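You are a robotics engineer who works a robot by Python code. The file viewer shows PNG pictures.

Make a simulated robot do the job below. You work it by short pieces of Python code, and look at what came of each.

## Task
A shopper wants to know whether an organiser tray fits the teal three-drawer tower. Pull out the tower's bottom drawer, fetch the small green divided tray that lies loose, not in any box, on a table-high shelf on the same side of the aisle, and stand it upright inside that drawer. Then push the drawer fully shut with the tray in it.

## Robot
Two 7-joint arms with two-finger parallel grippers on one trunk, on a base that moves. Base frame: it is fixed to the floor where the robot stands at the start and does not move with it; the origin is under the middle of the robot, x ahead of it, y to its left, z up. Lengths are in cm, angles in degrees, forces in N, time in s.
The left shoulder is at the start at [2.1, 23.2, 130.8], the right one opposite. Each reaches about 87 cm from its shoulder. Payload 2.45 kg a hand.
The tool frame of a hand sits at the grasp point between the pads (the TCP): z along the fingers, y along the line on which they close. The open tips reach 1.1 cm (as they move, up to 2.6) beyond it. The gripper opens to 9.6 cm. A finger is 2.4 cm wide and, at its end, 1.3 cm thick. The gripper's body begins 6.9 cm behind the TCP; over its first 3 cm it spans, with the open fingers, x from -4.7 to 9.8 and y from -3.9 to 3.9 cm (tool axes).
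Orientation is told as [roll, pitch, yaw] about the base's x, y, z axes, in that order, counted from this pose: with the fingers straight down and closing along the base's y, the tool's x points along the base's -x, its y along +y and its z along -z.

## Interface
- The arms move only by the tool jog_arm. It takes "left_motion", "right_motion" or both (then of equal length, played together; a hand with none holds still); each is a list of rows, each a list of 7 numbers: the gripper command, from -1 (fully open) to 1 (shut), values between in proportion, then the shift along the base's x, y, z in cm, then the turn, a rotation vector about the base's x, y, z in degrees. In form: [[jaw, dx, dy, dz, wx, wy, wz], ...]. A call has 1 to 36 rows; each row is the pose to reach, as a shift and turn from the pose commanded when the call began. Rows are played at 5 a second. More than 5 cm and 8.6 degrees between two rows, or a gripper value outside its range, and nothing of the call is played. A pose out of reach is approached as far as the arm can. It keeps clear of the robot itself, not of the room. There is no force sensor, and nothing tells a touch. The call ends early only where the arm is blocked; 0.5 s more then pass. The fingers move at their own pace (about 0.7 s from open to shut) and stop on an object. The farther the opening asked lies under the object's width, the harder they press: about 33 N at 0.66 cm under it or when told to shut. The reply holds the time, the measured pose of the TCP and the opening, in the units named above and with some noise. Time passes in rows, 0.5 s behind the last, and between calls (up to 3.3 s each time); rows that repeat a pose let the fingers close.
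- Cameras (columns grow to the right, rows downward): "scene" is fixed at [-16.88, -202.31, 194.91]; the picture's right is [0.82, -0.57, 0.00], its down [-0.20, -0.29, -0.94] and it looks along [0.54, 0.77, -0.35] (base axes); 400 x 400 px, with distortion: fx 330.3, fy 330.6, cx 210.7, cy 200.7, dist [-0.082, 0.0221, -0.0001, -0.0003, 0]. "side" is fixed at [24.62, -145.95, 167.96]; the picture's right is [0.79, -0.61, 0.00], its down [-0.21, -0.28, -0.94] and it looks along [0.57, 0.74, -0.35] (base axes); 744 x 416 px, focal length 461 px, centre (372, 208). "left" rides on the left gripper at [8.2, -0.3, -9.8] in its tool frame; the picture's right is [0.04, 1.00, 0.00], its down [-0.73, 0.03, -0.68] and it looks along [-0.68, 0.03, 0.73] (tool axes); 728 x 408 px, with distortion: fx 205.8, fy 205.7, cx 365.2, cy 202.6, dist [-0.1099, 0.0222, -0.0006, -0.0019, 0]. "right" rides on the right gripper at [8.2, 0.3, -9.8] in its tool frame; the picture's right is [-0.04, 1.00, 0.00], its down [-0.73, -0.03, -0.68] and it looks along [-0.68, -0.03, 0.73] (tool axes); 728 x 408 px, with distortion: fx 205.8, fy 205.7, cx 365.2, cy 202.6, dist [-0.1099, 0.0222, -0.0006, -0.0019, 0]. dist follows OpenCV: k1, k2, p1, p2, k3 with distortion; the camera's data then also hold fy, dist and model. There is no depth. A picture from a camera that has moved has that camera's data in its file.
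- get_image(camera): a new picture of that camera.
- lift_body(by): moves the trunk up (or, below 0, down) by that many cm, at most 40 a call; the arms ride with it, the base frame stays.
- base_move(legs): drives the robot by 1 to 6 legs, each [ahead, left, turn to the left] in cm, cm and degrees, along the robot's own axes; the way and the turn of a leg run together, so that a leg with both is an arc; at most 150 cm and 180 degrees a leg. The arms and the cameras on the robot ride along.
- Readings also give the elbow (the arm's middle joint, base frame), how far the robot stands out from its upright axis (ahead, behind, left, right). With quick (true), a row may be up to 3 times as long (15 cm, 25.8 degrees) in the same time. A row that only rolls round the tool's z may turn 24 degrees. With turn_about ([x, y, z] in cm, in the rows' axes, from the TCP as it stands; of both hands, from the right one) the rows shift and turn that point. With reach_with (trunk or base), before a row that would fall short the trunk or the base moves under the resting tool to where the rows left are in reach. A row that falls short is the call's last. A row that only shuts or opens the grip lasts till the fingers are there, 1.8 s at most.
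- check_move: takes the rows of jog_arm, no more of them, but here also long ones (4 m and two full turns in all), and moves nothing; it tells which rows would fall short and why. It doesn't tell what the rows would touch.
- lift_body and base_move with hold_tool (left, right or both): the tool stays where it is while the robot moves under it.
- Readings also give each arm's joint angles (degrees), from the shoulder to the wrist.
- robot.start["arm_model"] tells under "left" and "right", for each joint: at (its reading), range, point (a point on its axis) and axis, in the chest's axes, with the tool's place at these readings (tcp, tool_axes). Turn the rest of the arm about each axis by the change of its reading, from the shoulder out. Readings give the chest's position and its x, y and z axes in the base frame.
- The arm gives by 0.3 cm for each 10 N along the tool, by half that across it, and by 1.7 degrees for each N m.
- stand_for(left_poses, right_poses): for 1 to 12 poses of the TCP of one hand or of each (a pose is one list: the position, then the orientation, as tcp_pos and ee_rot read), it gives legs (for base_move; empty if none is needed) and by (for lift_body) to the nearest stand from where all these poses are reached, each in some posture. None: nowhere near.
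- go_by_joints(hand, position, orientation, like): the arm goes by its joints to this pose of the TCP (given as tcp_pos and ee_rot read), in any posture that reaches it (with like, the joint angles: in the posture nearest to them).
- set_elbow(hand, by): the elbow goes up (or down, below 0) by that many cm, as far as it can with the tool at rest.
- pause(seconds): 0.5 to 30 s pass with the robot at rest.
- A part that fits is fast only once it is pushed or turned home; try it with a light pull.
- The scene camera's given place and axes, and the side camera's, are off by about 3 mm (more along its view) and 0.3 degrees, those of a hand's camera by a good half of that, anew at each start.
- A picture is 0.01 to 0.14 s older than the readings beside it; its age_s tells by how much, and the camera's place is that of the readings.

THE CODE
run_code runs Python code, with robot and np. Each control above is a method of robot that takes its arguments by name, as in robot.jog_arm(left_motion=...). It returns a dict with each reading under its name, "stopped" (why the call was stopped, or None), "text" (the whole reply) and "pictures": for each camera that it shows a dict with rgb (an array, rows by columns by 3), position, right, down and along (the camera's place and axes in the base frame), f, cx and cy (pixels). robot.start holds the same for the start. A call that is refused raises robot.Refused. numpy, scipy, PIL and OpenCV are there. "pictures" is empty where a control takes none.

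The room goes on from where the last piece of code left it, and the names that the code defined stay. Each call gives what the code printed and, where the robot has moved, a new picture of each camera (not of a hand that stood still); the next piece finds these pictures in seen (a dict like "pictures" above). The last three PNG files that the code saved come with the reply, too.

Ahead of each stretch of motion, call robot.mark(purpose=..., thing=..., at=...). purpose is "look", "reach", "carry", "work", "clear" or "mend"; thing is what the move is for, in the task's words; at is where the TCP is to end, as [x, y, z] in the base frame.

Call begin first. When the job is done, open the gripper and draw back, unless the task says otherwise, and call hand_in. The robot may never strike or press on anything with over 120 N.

Request:
begin()

```text
The code runs in /workdir/runs/start0.
clock: 0.0
left_tcp_pos: [41.69, 35.02, 133.65]
left_ee_rot: [-0.1, 0.0, -0.1]
left_opening: 9.6
left_joint angles: [-18.5, 131.3, 32.4, 99.9, 129.3, -89.9, 28.5]
left_elbow: [12.16, 47.81, 152.18]
right_tcp_pos: [44.57, -7.55, 140.69]
right_ee_rot: [0.0, -0.1, 0.0]
right_opening: 9.62
right_joint angles: [118.2, 21.1, -77.2, 80.6, -65.8, 115.2, -112.0]
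right_elbow: [30.95, -33.01, 146.95]
trunk travel left (down, up): [-47.5, 9.2]
robot x, y, heading: [0.12, -0.19, -0.1]
stands out: [49.5, 29.6, 56.4, 40.1]
chest position: [0.47, 0.21, 130.72]
chest axes: [[1.0, 0.0, -0.0074], [0.0, 1.0, -0.0016], [0.0074, 0.0016, 1.0]]
at 0 s; pictures: scene, right, left, side
```

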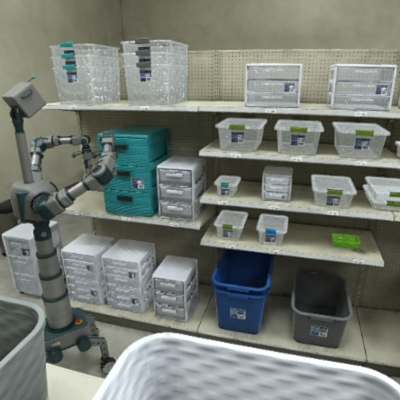

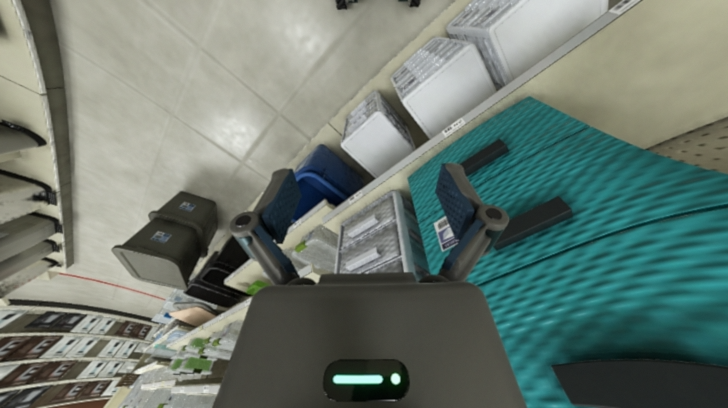

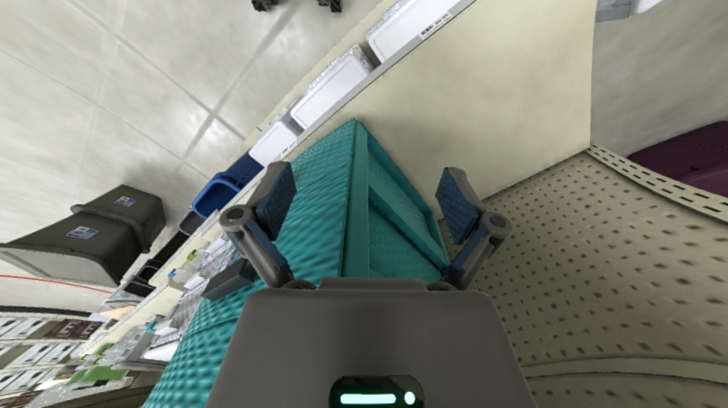

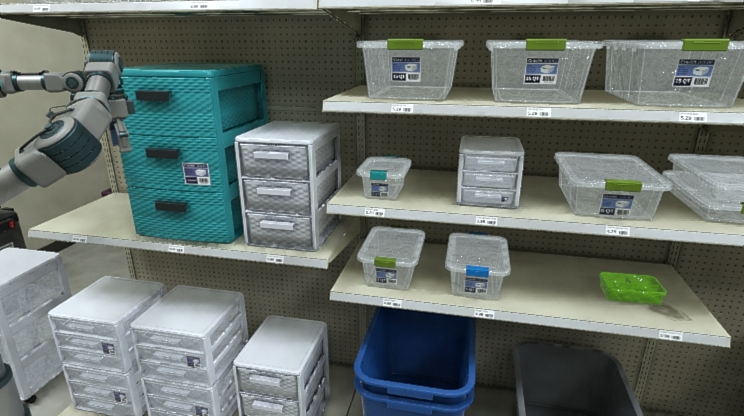

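```python
import numpy as np, cv2, json
from PIL import Image
st=robot.start
print(st.keys())
for k,v in st['pictures'].items():
    print(k,{a:(b if a!='rgb' else b.shape) for a,b in v.items()})
print(st['arm_model'])
print(st['text'])
def up(img,box,s,name):
    x0,y0,x1,y1=box
    c=img[y0:y1,x0:x1]
    c=cv2.resize(c,None,fx=s,fy=s,interpolation=cv2.INTER_CUBIC)
    Image.fromarray(c).save(name)
up(st['pictures']['side']['rgb'],(80,40,380,290),4,'a.png')
up(st['pictures']['side']['rgb'],(540,220,744,370),6,'b.png')
up(st['pictures']['scene']['rgb'],(0,0,400,400),3,'c.png')
```

```text
dict_keys(['stopped', 'text', 'clock', 'left_tcp_pos', 'left_ee_rot', 'left_opening', 'left_joint angles', 'left_elbow', 'right_tcp_pos', 'right_ee_rot', 'right_opening', 'right_joint angles', 'right_elbow', 'trunk travel left (down, up)', 'robot x, y, heading', 'stands out', 'chest position', 'chest axes', 'pictures', 'arm_model'])
scene {'position': array([ -16.88, -202.31,  194.91]), 'right': array([ 0.8187, -0.5742,  0.    ]), 'down': array([-0.2031, -0.2896, -0.9354]), 'along': array([ 0.5371,  0.7658, -0.3537]), 'f': 330.3, 'cx': 210.7, 'cy': 200.7, 'fy': 330.6, 'dist': array([-0.082 ,  0.0221, -0.0001, -0.0003,  0.    ]), 'model': 'radial', 'age_s': 0.094, 'rgb': (400, 400, 3)}
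right {'position': array([ 36.43,  -7.38, 150.42]), 'right': array([ 0.0386,  0.9993, -0.0016]), 'down': array([ 0.7347, -0.0273,  0.678 ]), 'along': array([ 0.6774, -0.0273, -0.7352]), 'f': 205.8, 'cx': 365.2, 'cy': 202.6, 'fy': 205.7, 'dist': array([-0.1099,  0.0222, -0.0006, -0.0019,  0.    ]), 'model': 'radial', 'age_s': 0.098, 'rgb': (408, 728, 3)}
left {'position': array([ 33.6 ,  34.79, 143.38]), 'right': array([-3.990e-02,  9.992e-01,  7.000e-04]), 'down': array([0.7327, 0.0288, 0.68  ]), 'along': array([ 0.6795,  0.0276, -0.7332]), 'f': 205.8, 'cx': 365.2, 'cy': 202.6, 'fy': 205.7, 'dist': array([-0.1099,  0.0222, -0.0006, -0.0019,  0.    ]), 'model': 'radial', 'age_s': 0.11, 'rgb': (408, 728, 3)}
side {'position': array([  24.62, -145.95,  167.96]), 'right': array([ 0.7949, -0.6068,  0.    ]), 'down': array([-0.2115, -0.2771, -0.9373]), 'along': array([ 0.5687,  0.745 , -0.3486]), 'f': 461.1, 'cx': 372.0, 'cy': 208.0, 'age_s': 0.109, 'rgb': (416, 744, 3)}
{'left': {'at': [-18.51, 131.31, 32.37, 99.92, 129.28, -89.89, 28.54], 'range': [[-66.0, 170.0], [-23.0, 147.0], [-147.0, 147.0], [2.0, 144.0], [-164.0, 164.0], [-115.0, 115.0], [-172.0, 172.0]], 'point': [[1.55, 15.93, 0.15], [1.55, 23.03, 0.16], [3.68, 30.75, 6.63], [11.49, 47.7, 22.07], [21.5, 44.92, 24.07], [40.43, 34.63, 24.2], [40.49, 34.64, 18.7]], 'axis': [[0.0, -1.0, -0.0016], [0.9494, 0.0005, -0.3142], [-0.2074, -0.7501, -0.6279], [0.309, 0.5588, -0.7696], [-0.8786, 0.4776, -0.006], [-0.4776, -0.8786, -0.007], [-0.0102, -0.0025, 0.9999]], 'slides': [False, False, False, False, False, False, False], 'tcp': [40.64, 34.68, 3.54], 'tool_axes': [[-0.9999, -0.0003, -0.0102], [-0.0003, 1.0, 0.0025], [0.0102, 0.0025, -0.9999]]}, 'right': {'at': [118.19, 21.13, -77.2, 80.6, -65.81, 115.17, -112.02], 'range':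 [[-66.0, 170.0], [-23.0, 147.0], [-147.0, 147.0], [2.0, 144.0], [-164.0, 164.0], [-115.0, 115.0], [-172.0, 172.0]], 'point': [[1.55, -16.35, 0.1], [1.55, -23.45, 0.09], [10.0, -27.17, 4.65], [30.33, -33.08, 16.39], [36.09, -26.12, 21.91], [43.31, -8.08, 31.2], [43.37, -8.06, 25.7]], 'axis': [[0.0, -1.0, -0.0016], [0.4754, 0.0014, -0.8798], [0.8206, -0.3612, 0.4429], [-0.5339, -0.208, 0.8196], [0.3353, 0.8378, 0.431], [-0.9269, 0.3753, -0.0085], [0.0103, 0.0027, -0.9999]], 'slides': [False, False, False, False, False, False, False], 'tcp': [43.53, -8.02, 10.54], 'tool_axes': [[-0.9999, 0.0004, -0.0103], [0.0004, 1.0, 0.0027], [0.0103, 0.0027, -0.9999]]}}
clock: 0.0
left_tcp_pos: [41.69, 35.02, 133.65]
left_ee_rot: [-0.1, 0.0, -0.1]
left_opening: 9.6
left_joint angles: [-18.5, 131.3, 32.4, 99.9, 129.3, -89.9, 28.5]
left_elbow: [12.16, 47.81, 152.18]
right_tcp_pos: [44.57, -7.55, 140.69]
right_ee_rot: [0.0, -0.1, 0.0]
right_opening: 9.62
right_joint angles: [118.2, 21.1, -77.2, 80.6, -65.8, 115.2, -112.0]
right_elbow: [30.95, -33.01, 146.95]
trunk travel left (down, up): [-47.5, 9.2]
robot x, y, heading: [0.12, -0.19, -0.1]
stands out: [49.5, 29.6, 56.4, 40.1]
chest position: [0.47, 0.21, 130.72]
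chest axes: [[1.0, 0.0, -0.0074], [0.0, 1.0, -0.0016], [0.0074, 0.0016, 1.0]]
at 0 s; pictures: a.png, b.png, c.png
```

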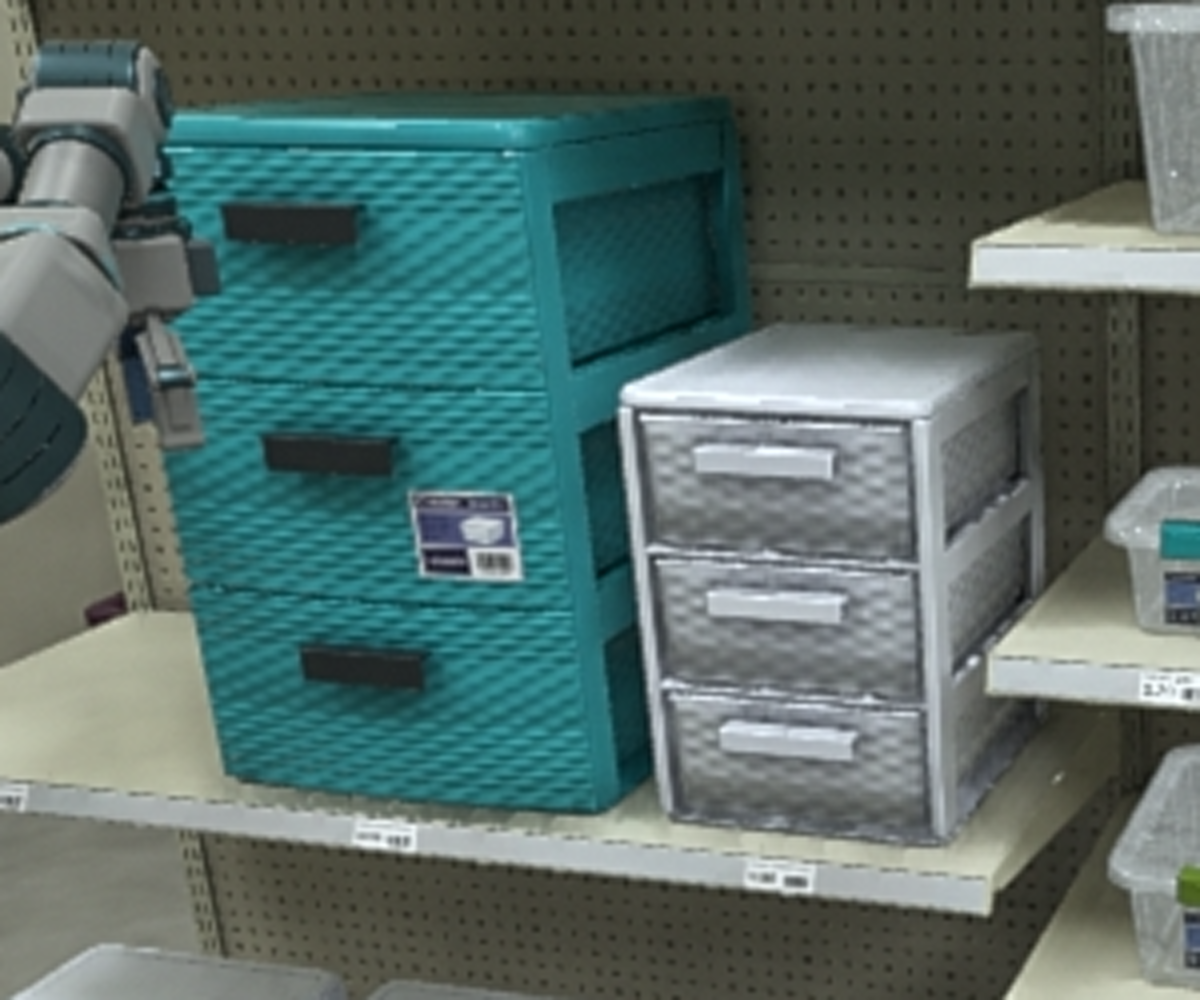

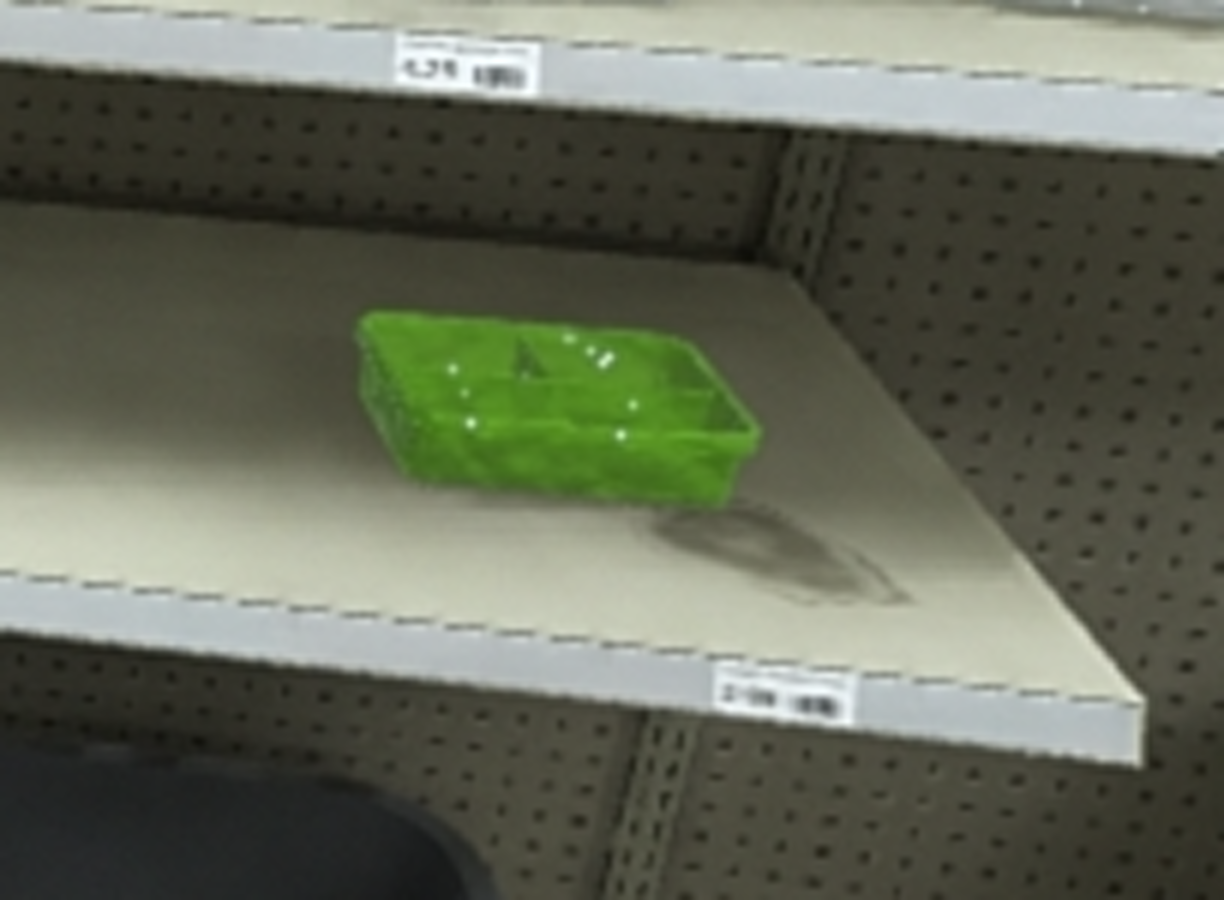

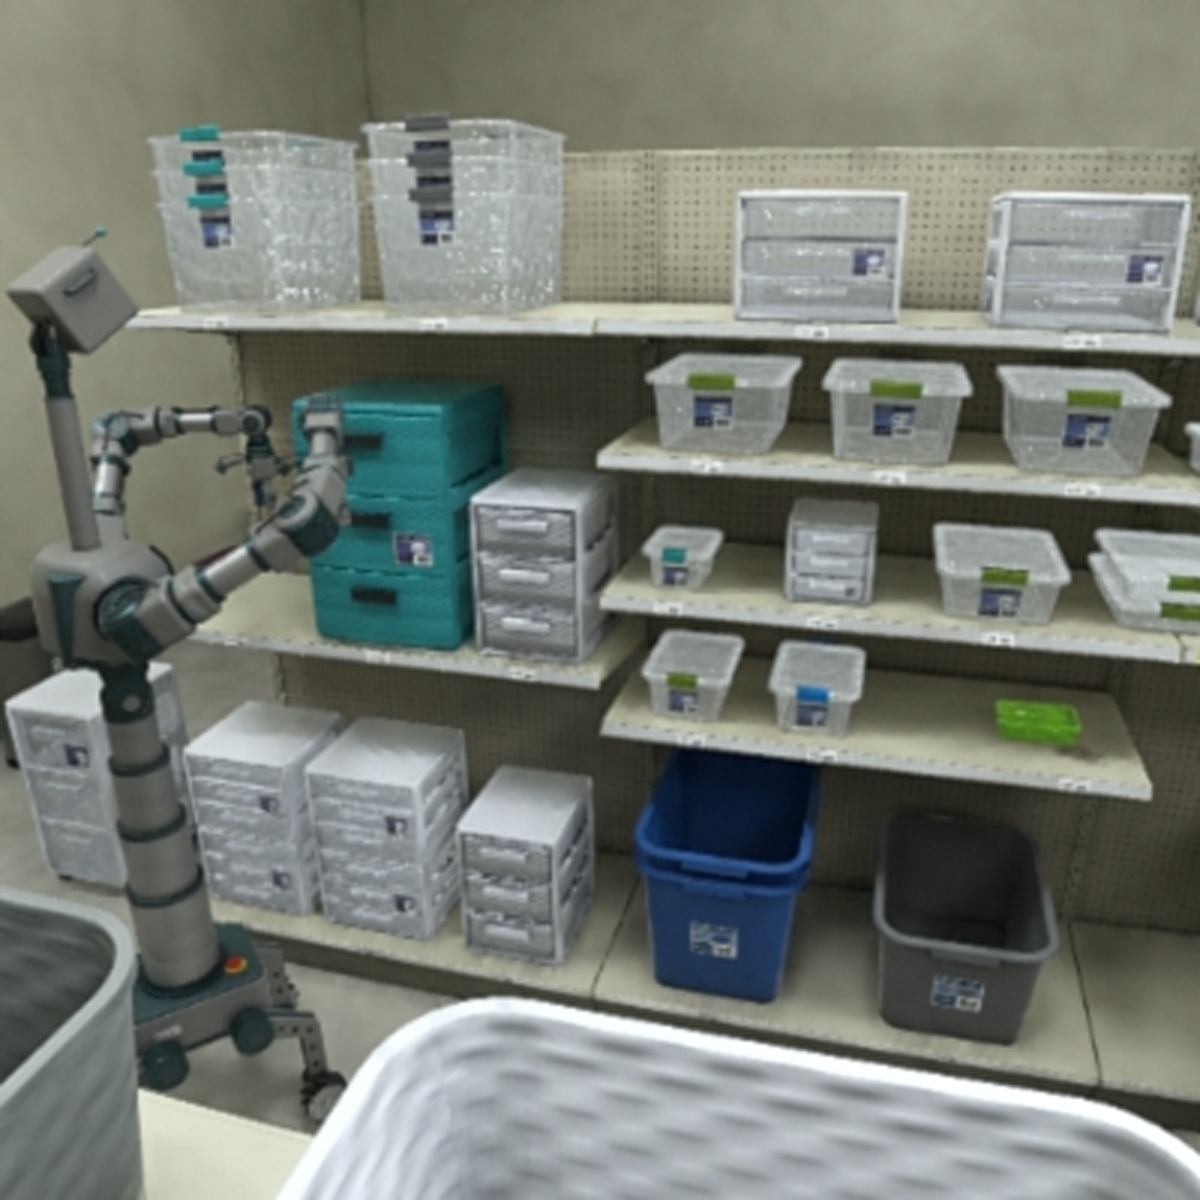

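```python
from scipy.spatial.transform import Rotation as Rot
from scipy.optimize import least_squares
np.set_printoptions(precision=2,suppress=True,linewidth=160)
P0=st['pictures']
def K_of(c): return np.array([[c['f'],0,c['cx']],[0,c.get('fy',c['f']),c['cy']],[0,0,1.]])
def D_of(c): return np.array(c.get('dist',np.zeros(5)),float)
def R_of(c): return np.array([c['right'],c['down'],c['along']],float)
def proj(c,X):
    X=np.atleast_2d(np.array(X,float)); q=(X-c['position'])@R_of(c).T
    x=q[:,0]/q[:,2]; y=q[:,1]/q[:,2]; k1,k2,p1,p2,k3=D_of(c)
    r2=x*x+y*y; d=1+k1*r2+k2*r2**2+k3*r2**3
    xd=x*d+2*p1*x*y+p2*(r2+2*x*x); yd=y*d+p1*(r2+2*y*y)+2*p2*x*y
    return np.stack([c['f']*xd+c['cx'],c.get('fy',c['f'])*yd+c['cy']],1)
def ray(c,uv):
    p=np.array([[uv]],float)
    n=cv2.undistortPointsIter(p,K_of(c),D_of(c),None,None,(cv2.TERM_CRITERIA_COUNT|cv2.TERM_CRITERIA_EPS,200,1e-10))[0,0]
    d=R_of(c).T@np.array([n[0],n[1],1.]); return np.array(c['position'],float),d/np.linalg.norm(d)
def tri(*obs):
    A=np.zeros((3,3));b=np.zeros(3)
    for c,uv in obs:
        o,d=ray(c,uv); M=np.eye(3)-np.outer(d,d); A+=M; b+=M@o
    X=np.linalg.solve(A,b)
    r=least_squares(lambda X:np.concatenate([proj(c,X)[0]-uv for c,uv in obs]),X)
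    return r.x, r.fun
def onplane(c,uv,p,n):
    o,d=ray(c,uv); n=np.array(n,float); t=((np.array(p)-o)@n)/(d@n); return o+t*d
def onz(c,uv,z): return onplane(c,uv,[0,0,z],[0,0,1])
def upg(img,box,s,name,step=10,pts=None):
    x0,y0,x1,y1=box
    c=cv2.resize(img[y0:y1,x0:x1],None,fx=s,fy=s,interpolation=cv2.INTER_CUBIC).copy()
    if step:
      for x in range((x0//step+1)*step,x1,step):
        X=int((x-x0+.5)*s); cv2.line(c,(X,0),(X,8),(255,255,0),1); 
        if x%(2*step)==0: cv2.putText(c,str(x),(X-12,22),0,.4,(255,255,0),1)
      for y in range((y0//step+1)*step,y1,step):
        Y=int((y-y0+.5)*s); cv2.line(c,(0,Y),(8,Y),(255,255,0),1)
        if y%(2*step)==0: cv2.putText(c,str(y),(10,Y+4),0,.4,(255,255,0),1)
    if pts is not None:
        for u,v in pts:
            if np.isfinite(u) and abs(u)<1e4 and abs(v)<1e4: cv2.circle(c,(int(round((u-x0+.5)*s)),int(round((v-y0+.5)*s))),3,(255,0,0),1)
    Image.fromarray(c).save(name)
upg(P0['right']['rgb'],(380,60,728,408),3,'a.png')
upg(P0['left']['rgb'],(150,0,650,408),2,'b.png')
upg(P0['scene']['rgb'],(80,110,220,240),8,'c.png')
```

```text
at 0 s; pictures: a.png, b.png, c.png
```

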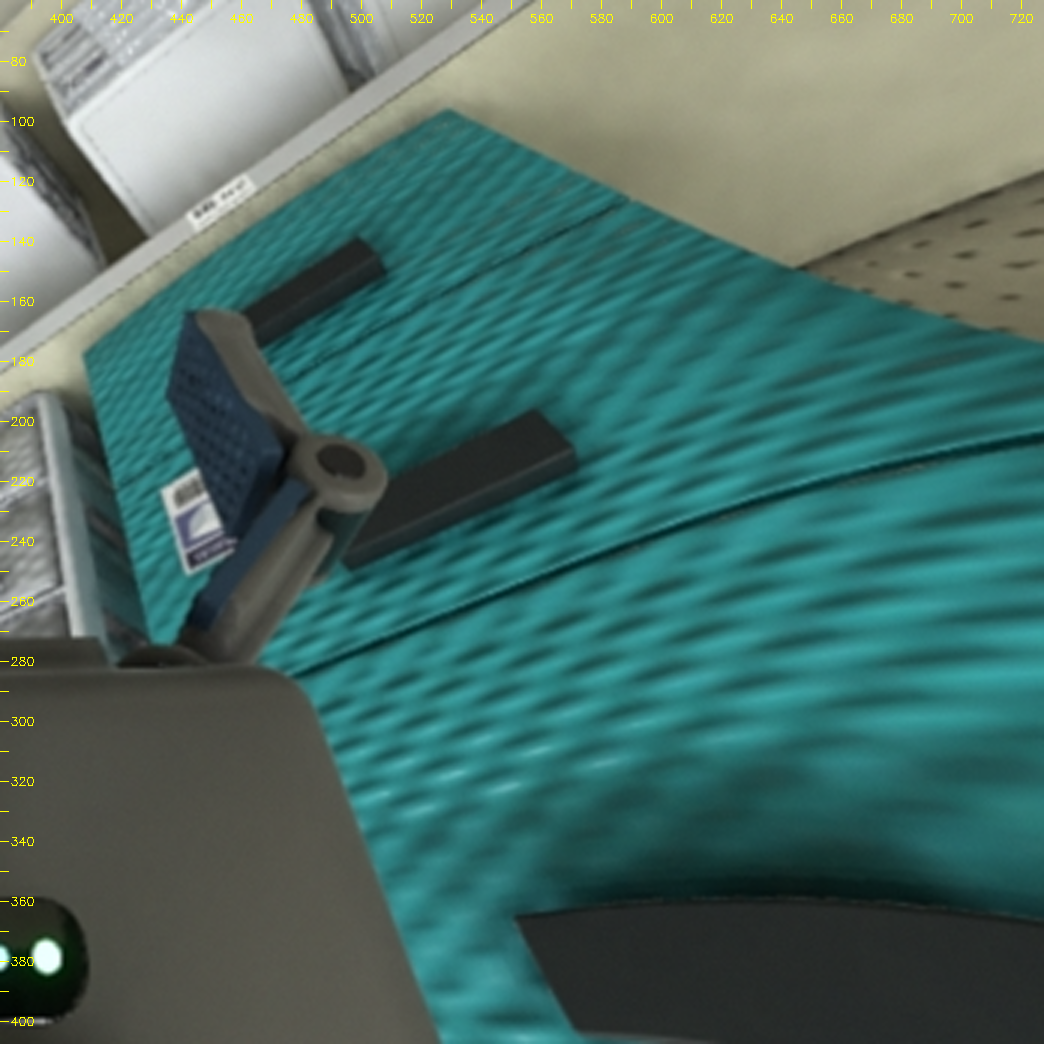

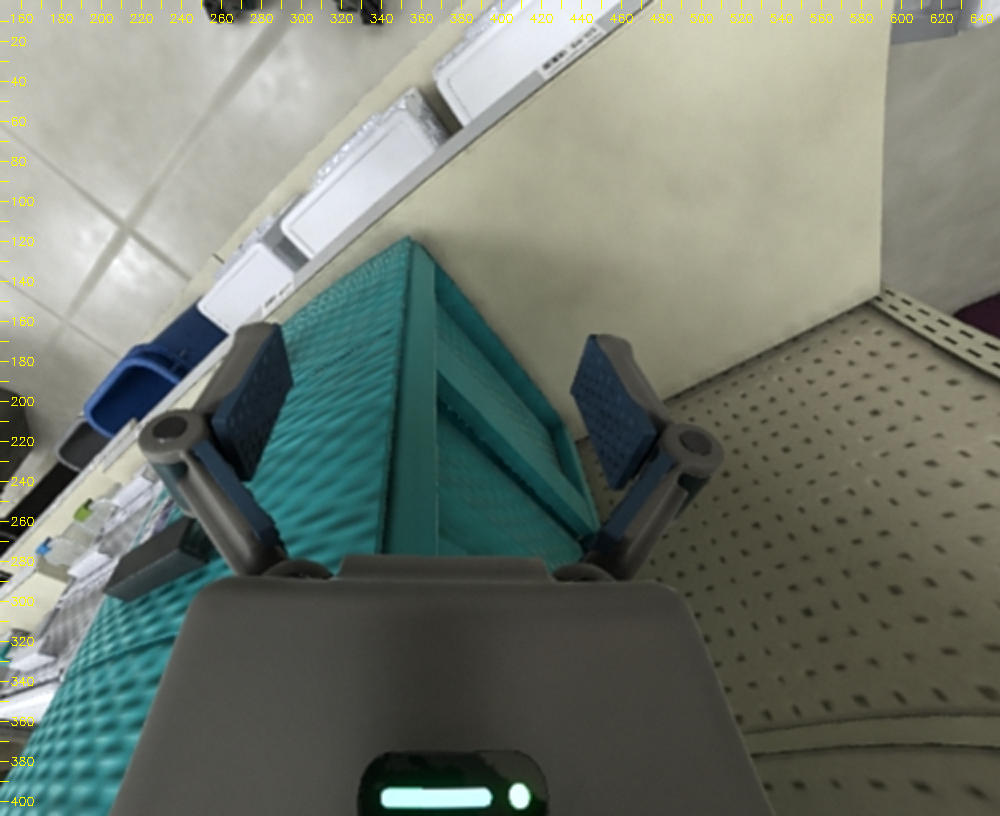

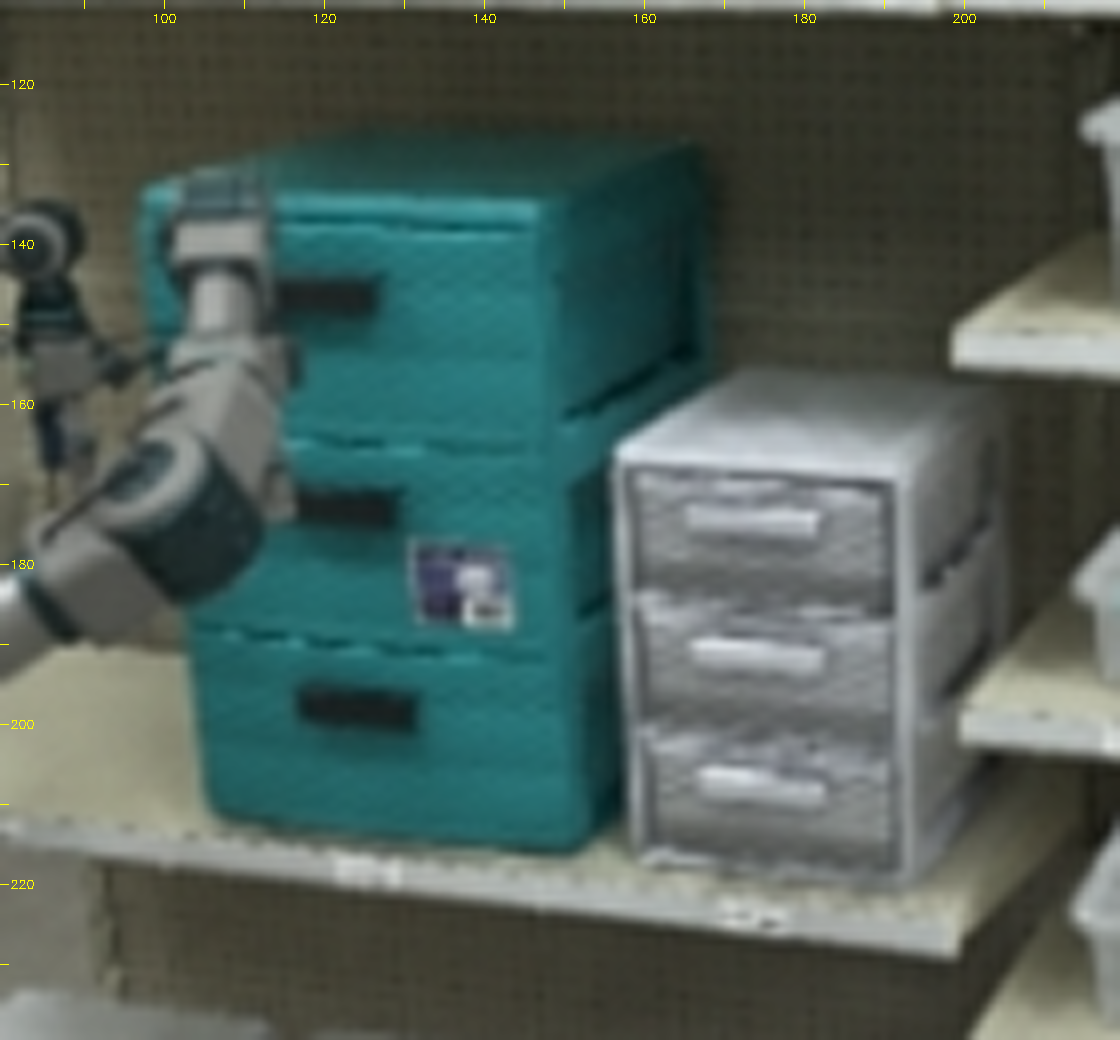

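```python
def avg(cam,n=6):
    ims=[];c=None
    for i in range(n):
        r=robot.get_image(camera=cam); c=r['pictures'][cam]; ims.append(c['rgb'].astype(float))
    c=dict(c); c['rgb']=np.clip(np.mean(ims,0),0,255).astype(np.uint8); return c
A0={k:avg(k,4) for k in ['side','scene','right','left']}
print(robot.get_image(camera='side')['text'])
upg(A0['side']['rgb'],(110,150,260,270),8,'a.png')
upg(A0['right']['rgb'],(400,80,600,260),6,'b.png')
upg(A0['left']['rgb'],(170,100,400,330),5,'c.png')
```

```text
taken
at 0 s; pictures: a.png, b.png, c.png
```

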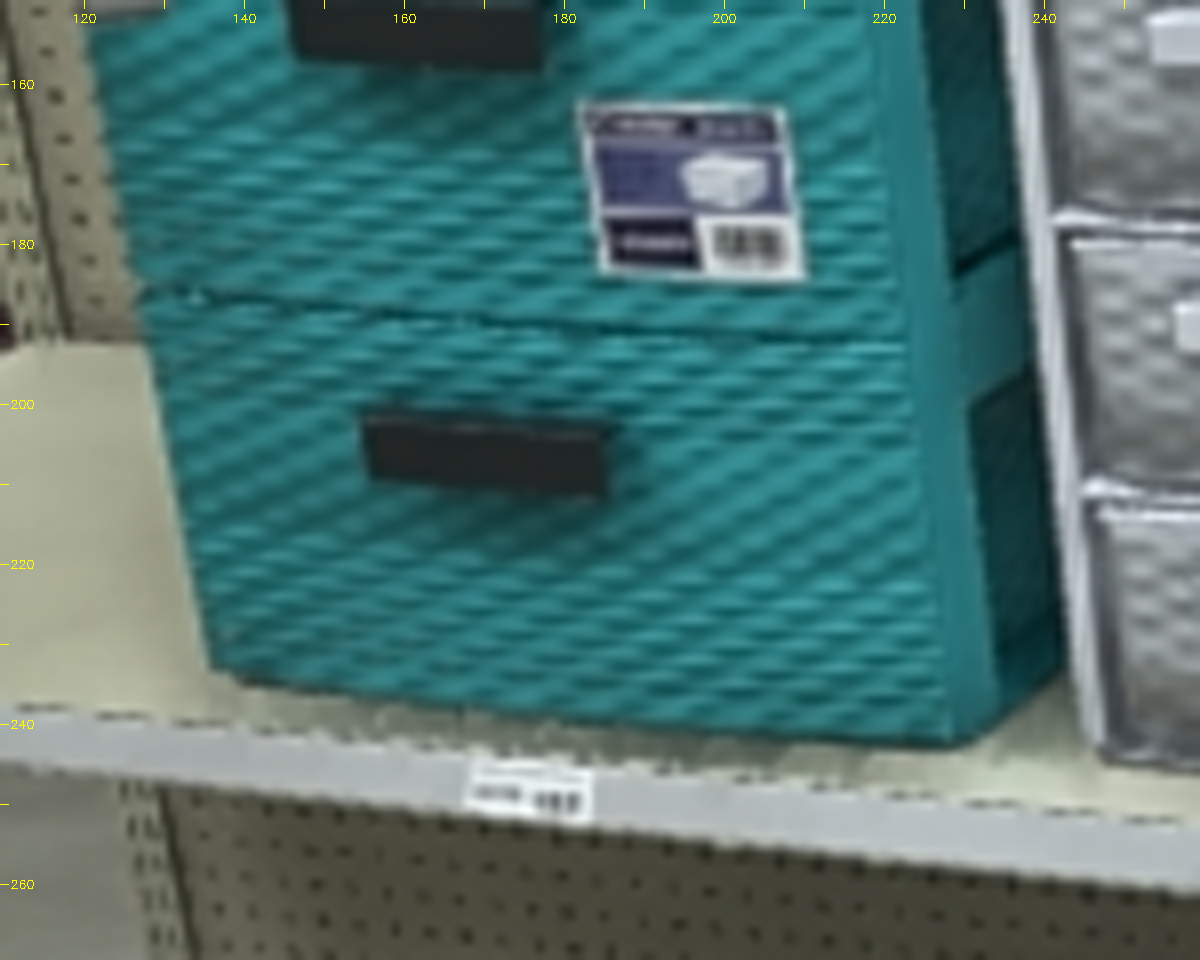

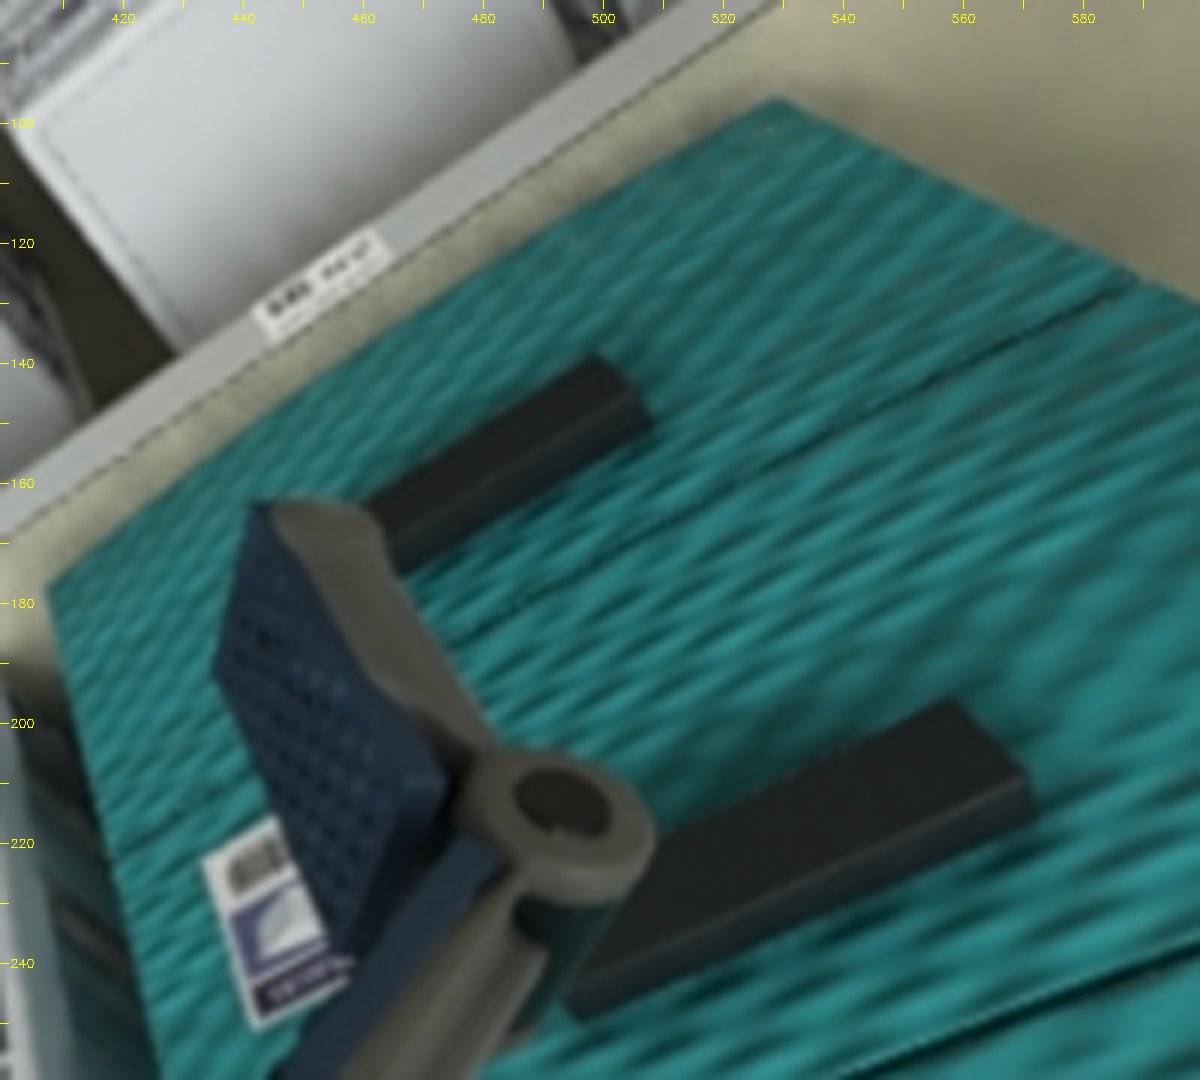

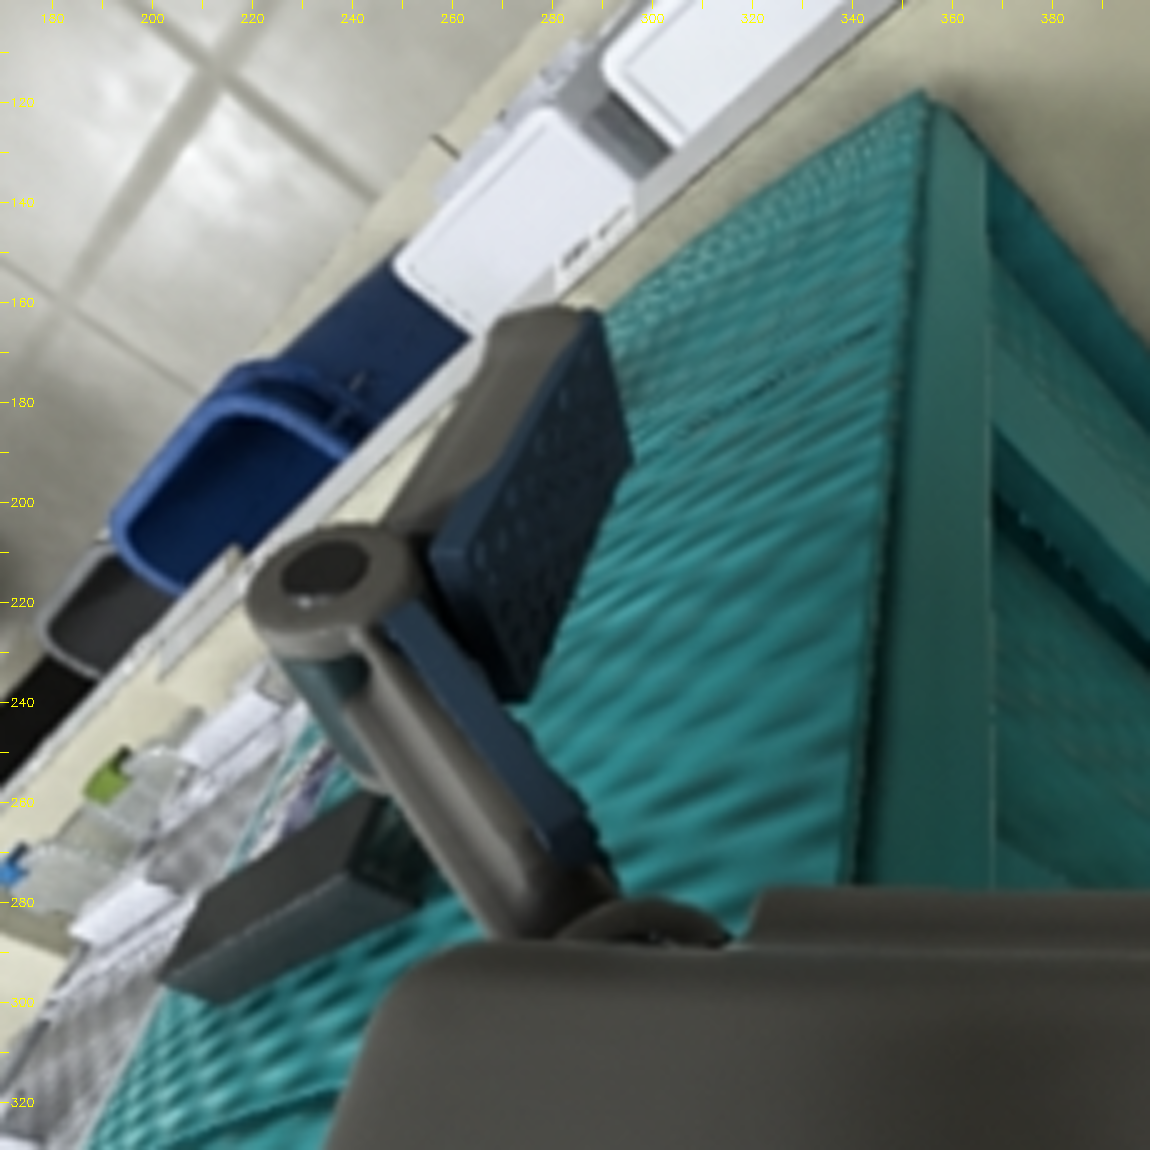

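```python
S,C,Rr,L=A0['side'],A0['scene'],A0['right'],A0['left']
def T(name,*o):
    X,r=tri(*o); print(name,X,r); return X
bl=T('tower front bottom left',(S,(135.6,233)),(Rr,(528.6,95.3)),(L,(353.5,117.3)))
br=T('front bottom right',(S,(228,242)),(Rr,(407,177.5)))
T('gap left',(S,(126.5,186)),(Rr,(589.5,126)))
T('gap right',(S,(222.5,192.5)),(Rr,(418,222.5)))
T('bottom handle front bottom left',(S,(155.5,209.2)),(Rr,(499,138)))
T('bottom handle front top left',(S,(154.5,201.8)),(Rr,(505.5,144.7)))
T('mid handle front bottom left',(S,(146.3,157)),(Rr,(558,195.3)))
T('label top right',(S,(207.5,163)),(Rr,(442,251)))
T('label bot right',(S,(210,184.5)),(Rr,(433,222.5)))
T('shelf label tl',(S,(167.6,244.3)),(Rr,(464.5,122.5)))
T('shelf label tr',(S,(183,245.5)),(Rr,(444,136)))
upg(S['rgb'],(110,50,280,180),7,'a.png')
upg(S['rgb'],(580,255,690,325),11,'b.png',step=5)
upg(C['rgb'],(320,220,400,275),14,'c.png',step=5)
```

```text
tower front bottom left [49.89 32.83 98.77] [-1.02  1.77  0.89  1.29 -0.54  0.06]
front bottom right [74.24  3.99 99.11] [-0.99  1.14  0.04  1.35]
gap left [ 49.78  32.32 117.61] [-1.4   0.92 -0.04  0.85]
gap right [ 74.37   4.   117.43] [-0.98  1.72  0.1   1.42]
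bottom handle front bottom left [ 55.57  20.39 110.9 ] [-1.54  1.22 -0.04  1.24]
bottom handle front top left [ 55.72  20.49 113.59] [-1.45  1.22 -0.03  1.15]
mid handle front bottom left [ 55.69  20.75 129.33] [-1.28  1.86  0.06  1.02]
label top right [ 71.46   6.61 127.65] [-0.82  1.99  0.14  1.25]
label bot right [ 71.27   6.45 120.25] [-1.01  1.79  0.1   1.35]
shelf label tl [57.28 17.99 98.01] [-0.94  0.64 -0.04  0.87]
shelf label tr [61.15 13.15 98.12] [-1.21  0.95 -0.02  1.23]
at 0 s; pictures: a.png, b.png, c.png
```

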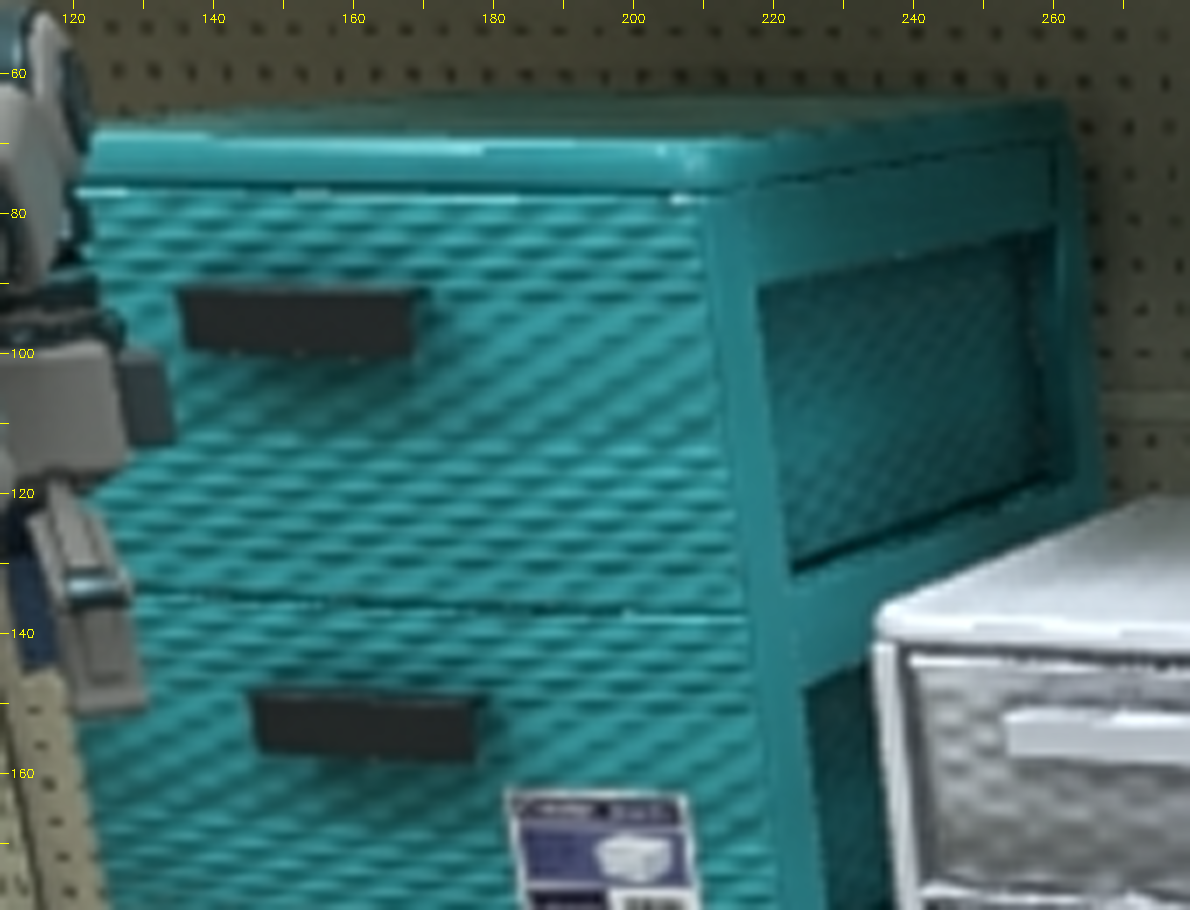

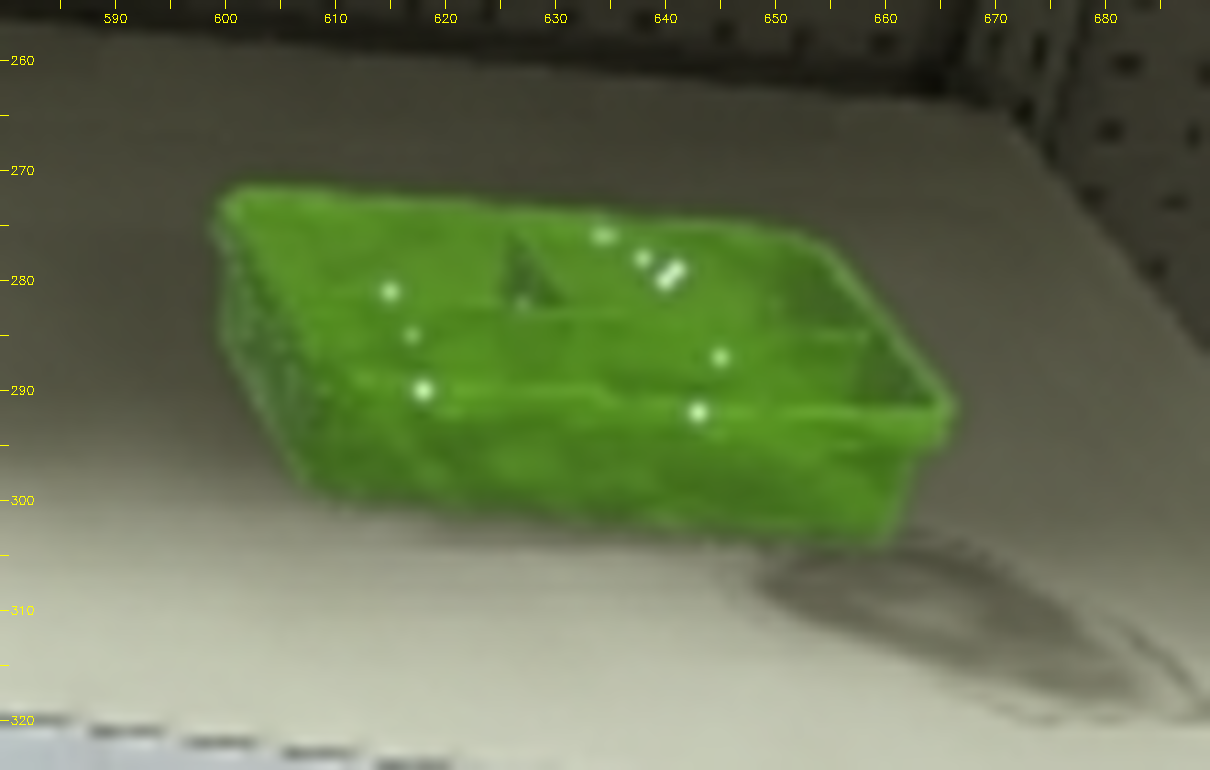

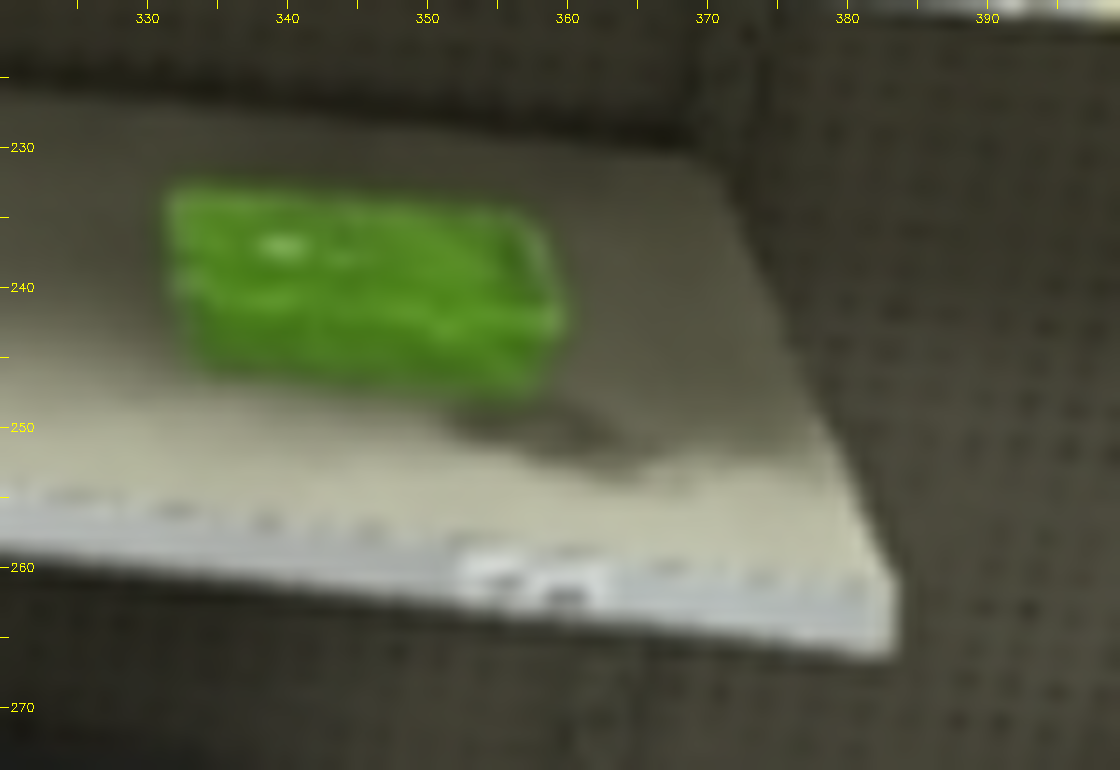

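```python
upg(S['rgb'],(300,80,460,320),5,'a.png')
upg(S['rgb'],(620,90,744,360),4,'b.png')
upg(C['rgb'],(170,90,400,350),5,'c.png')
```

```text
at 0 s; pictures: a.png, b.png, c.png
```

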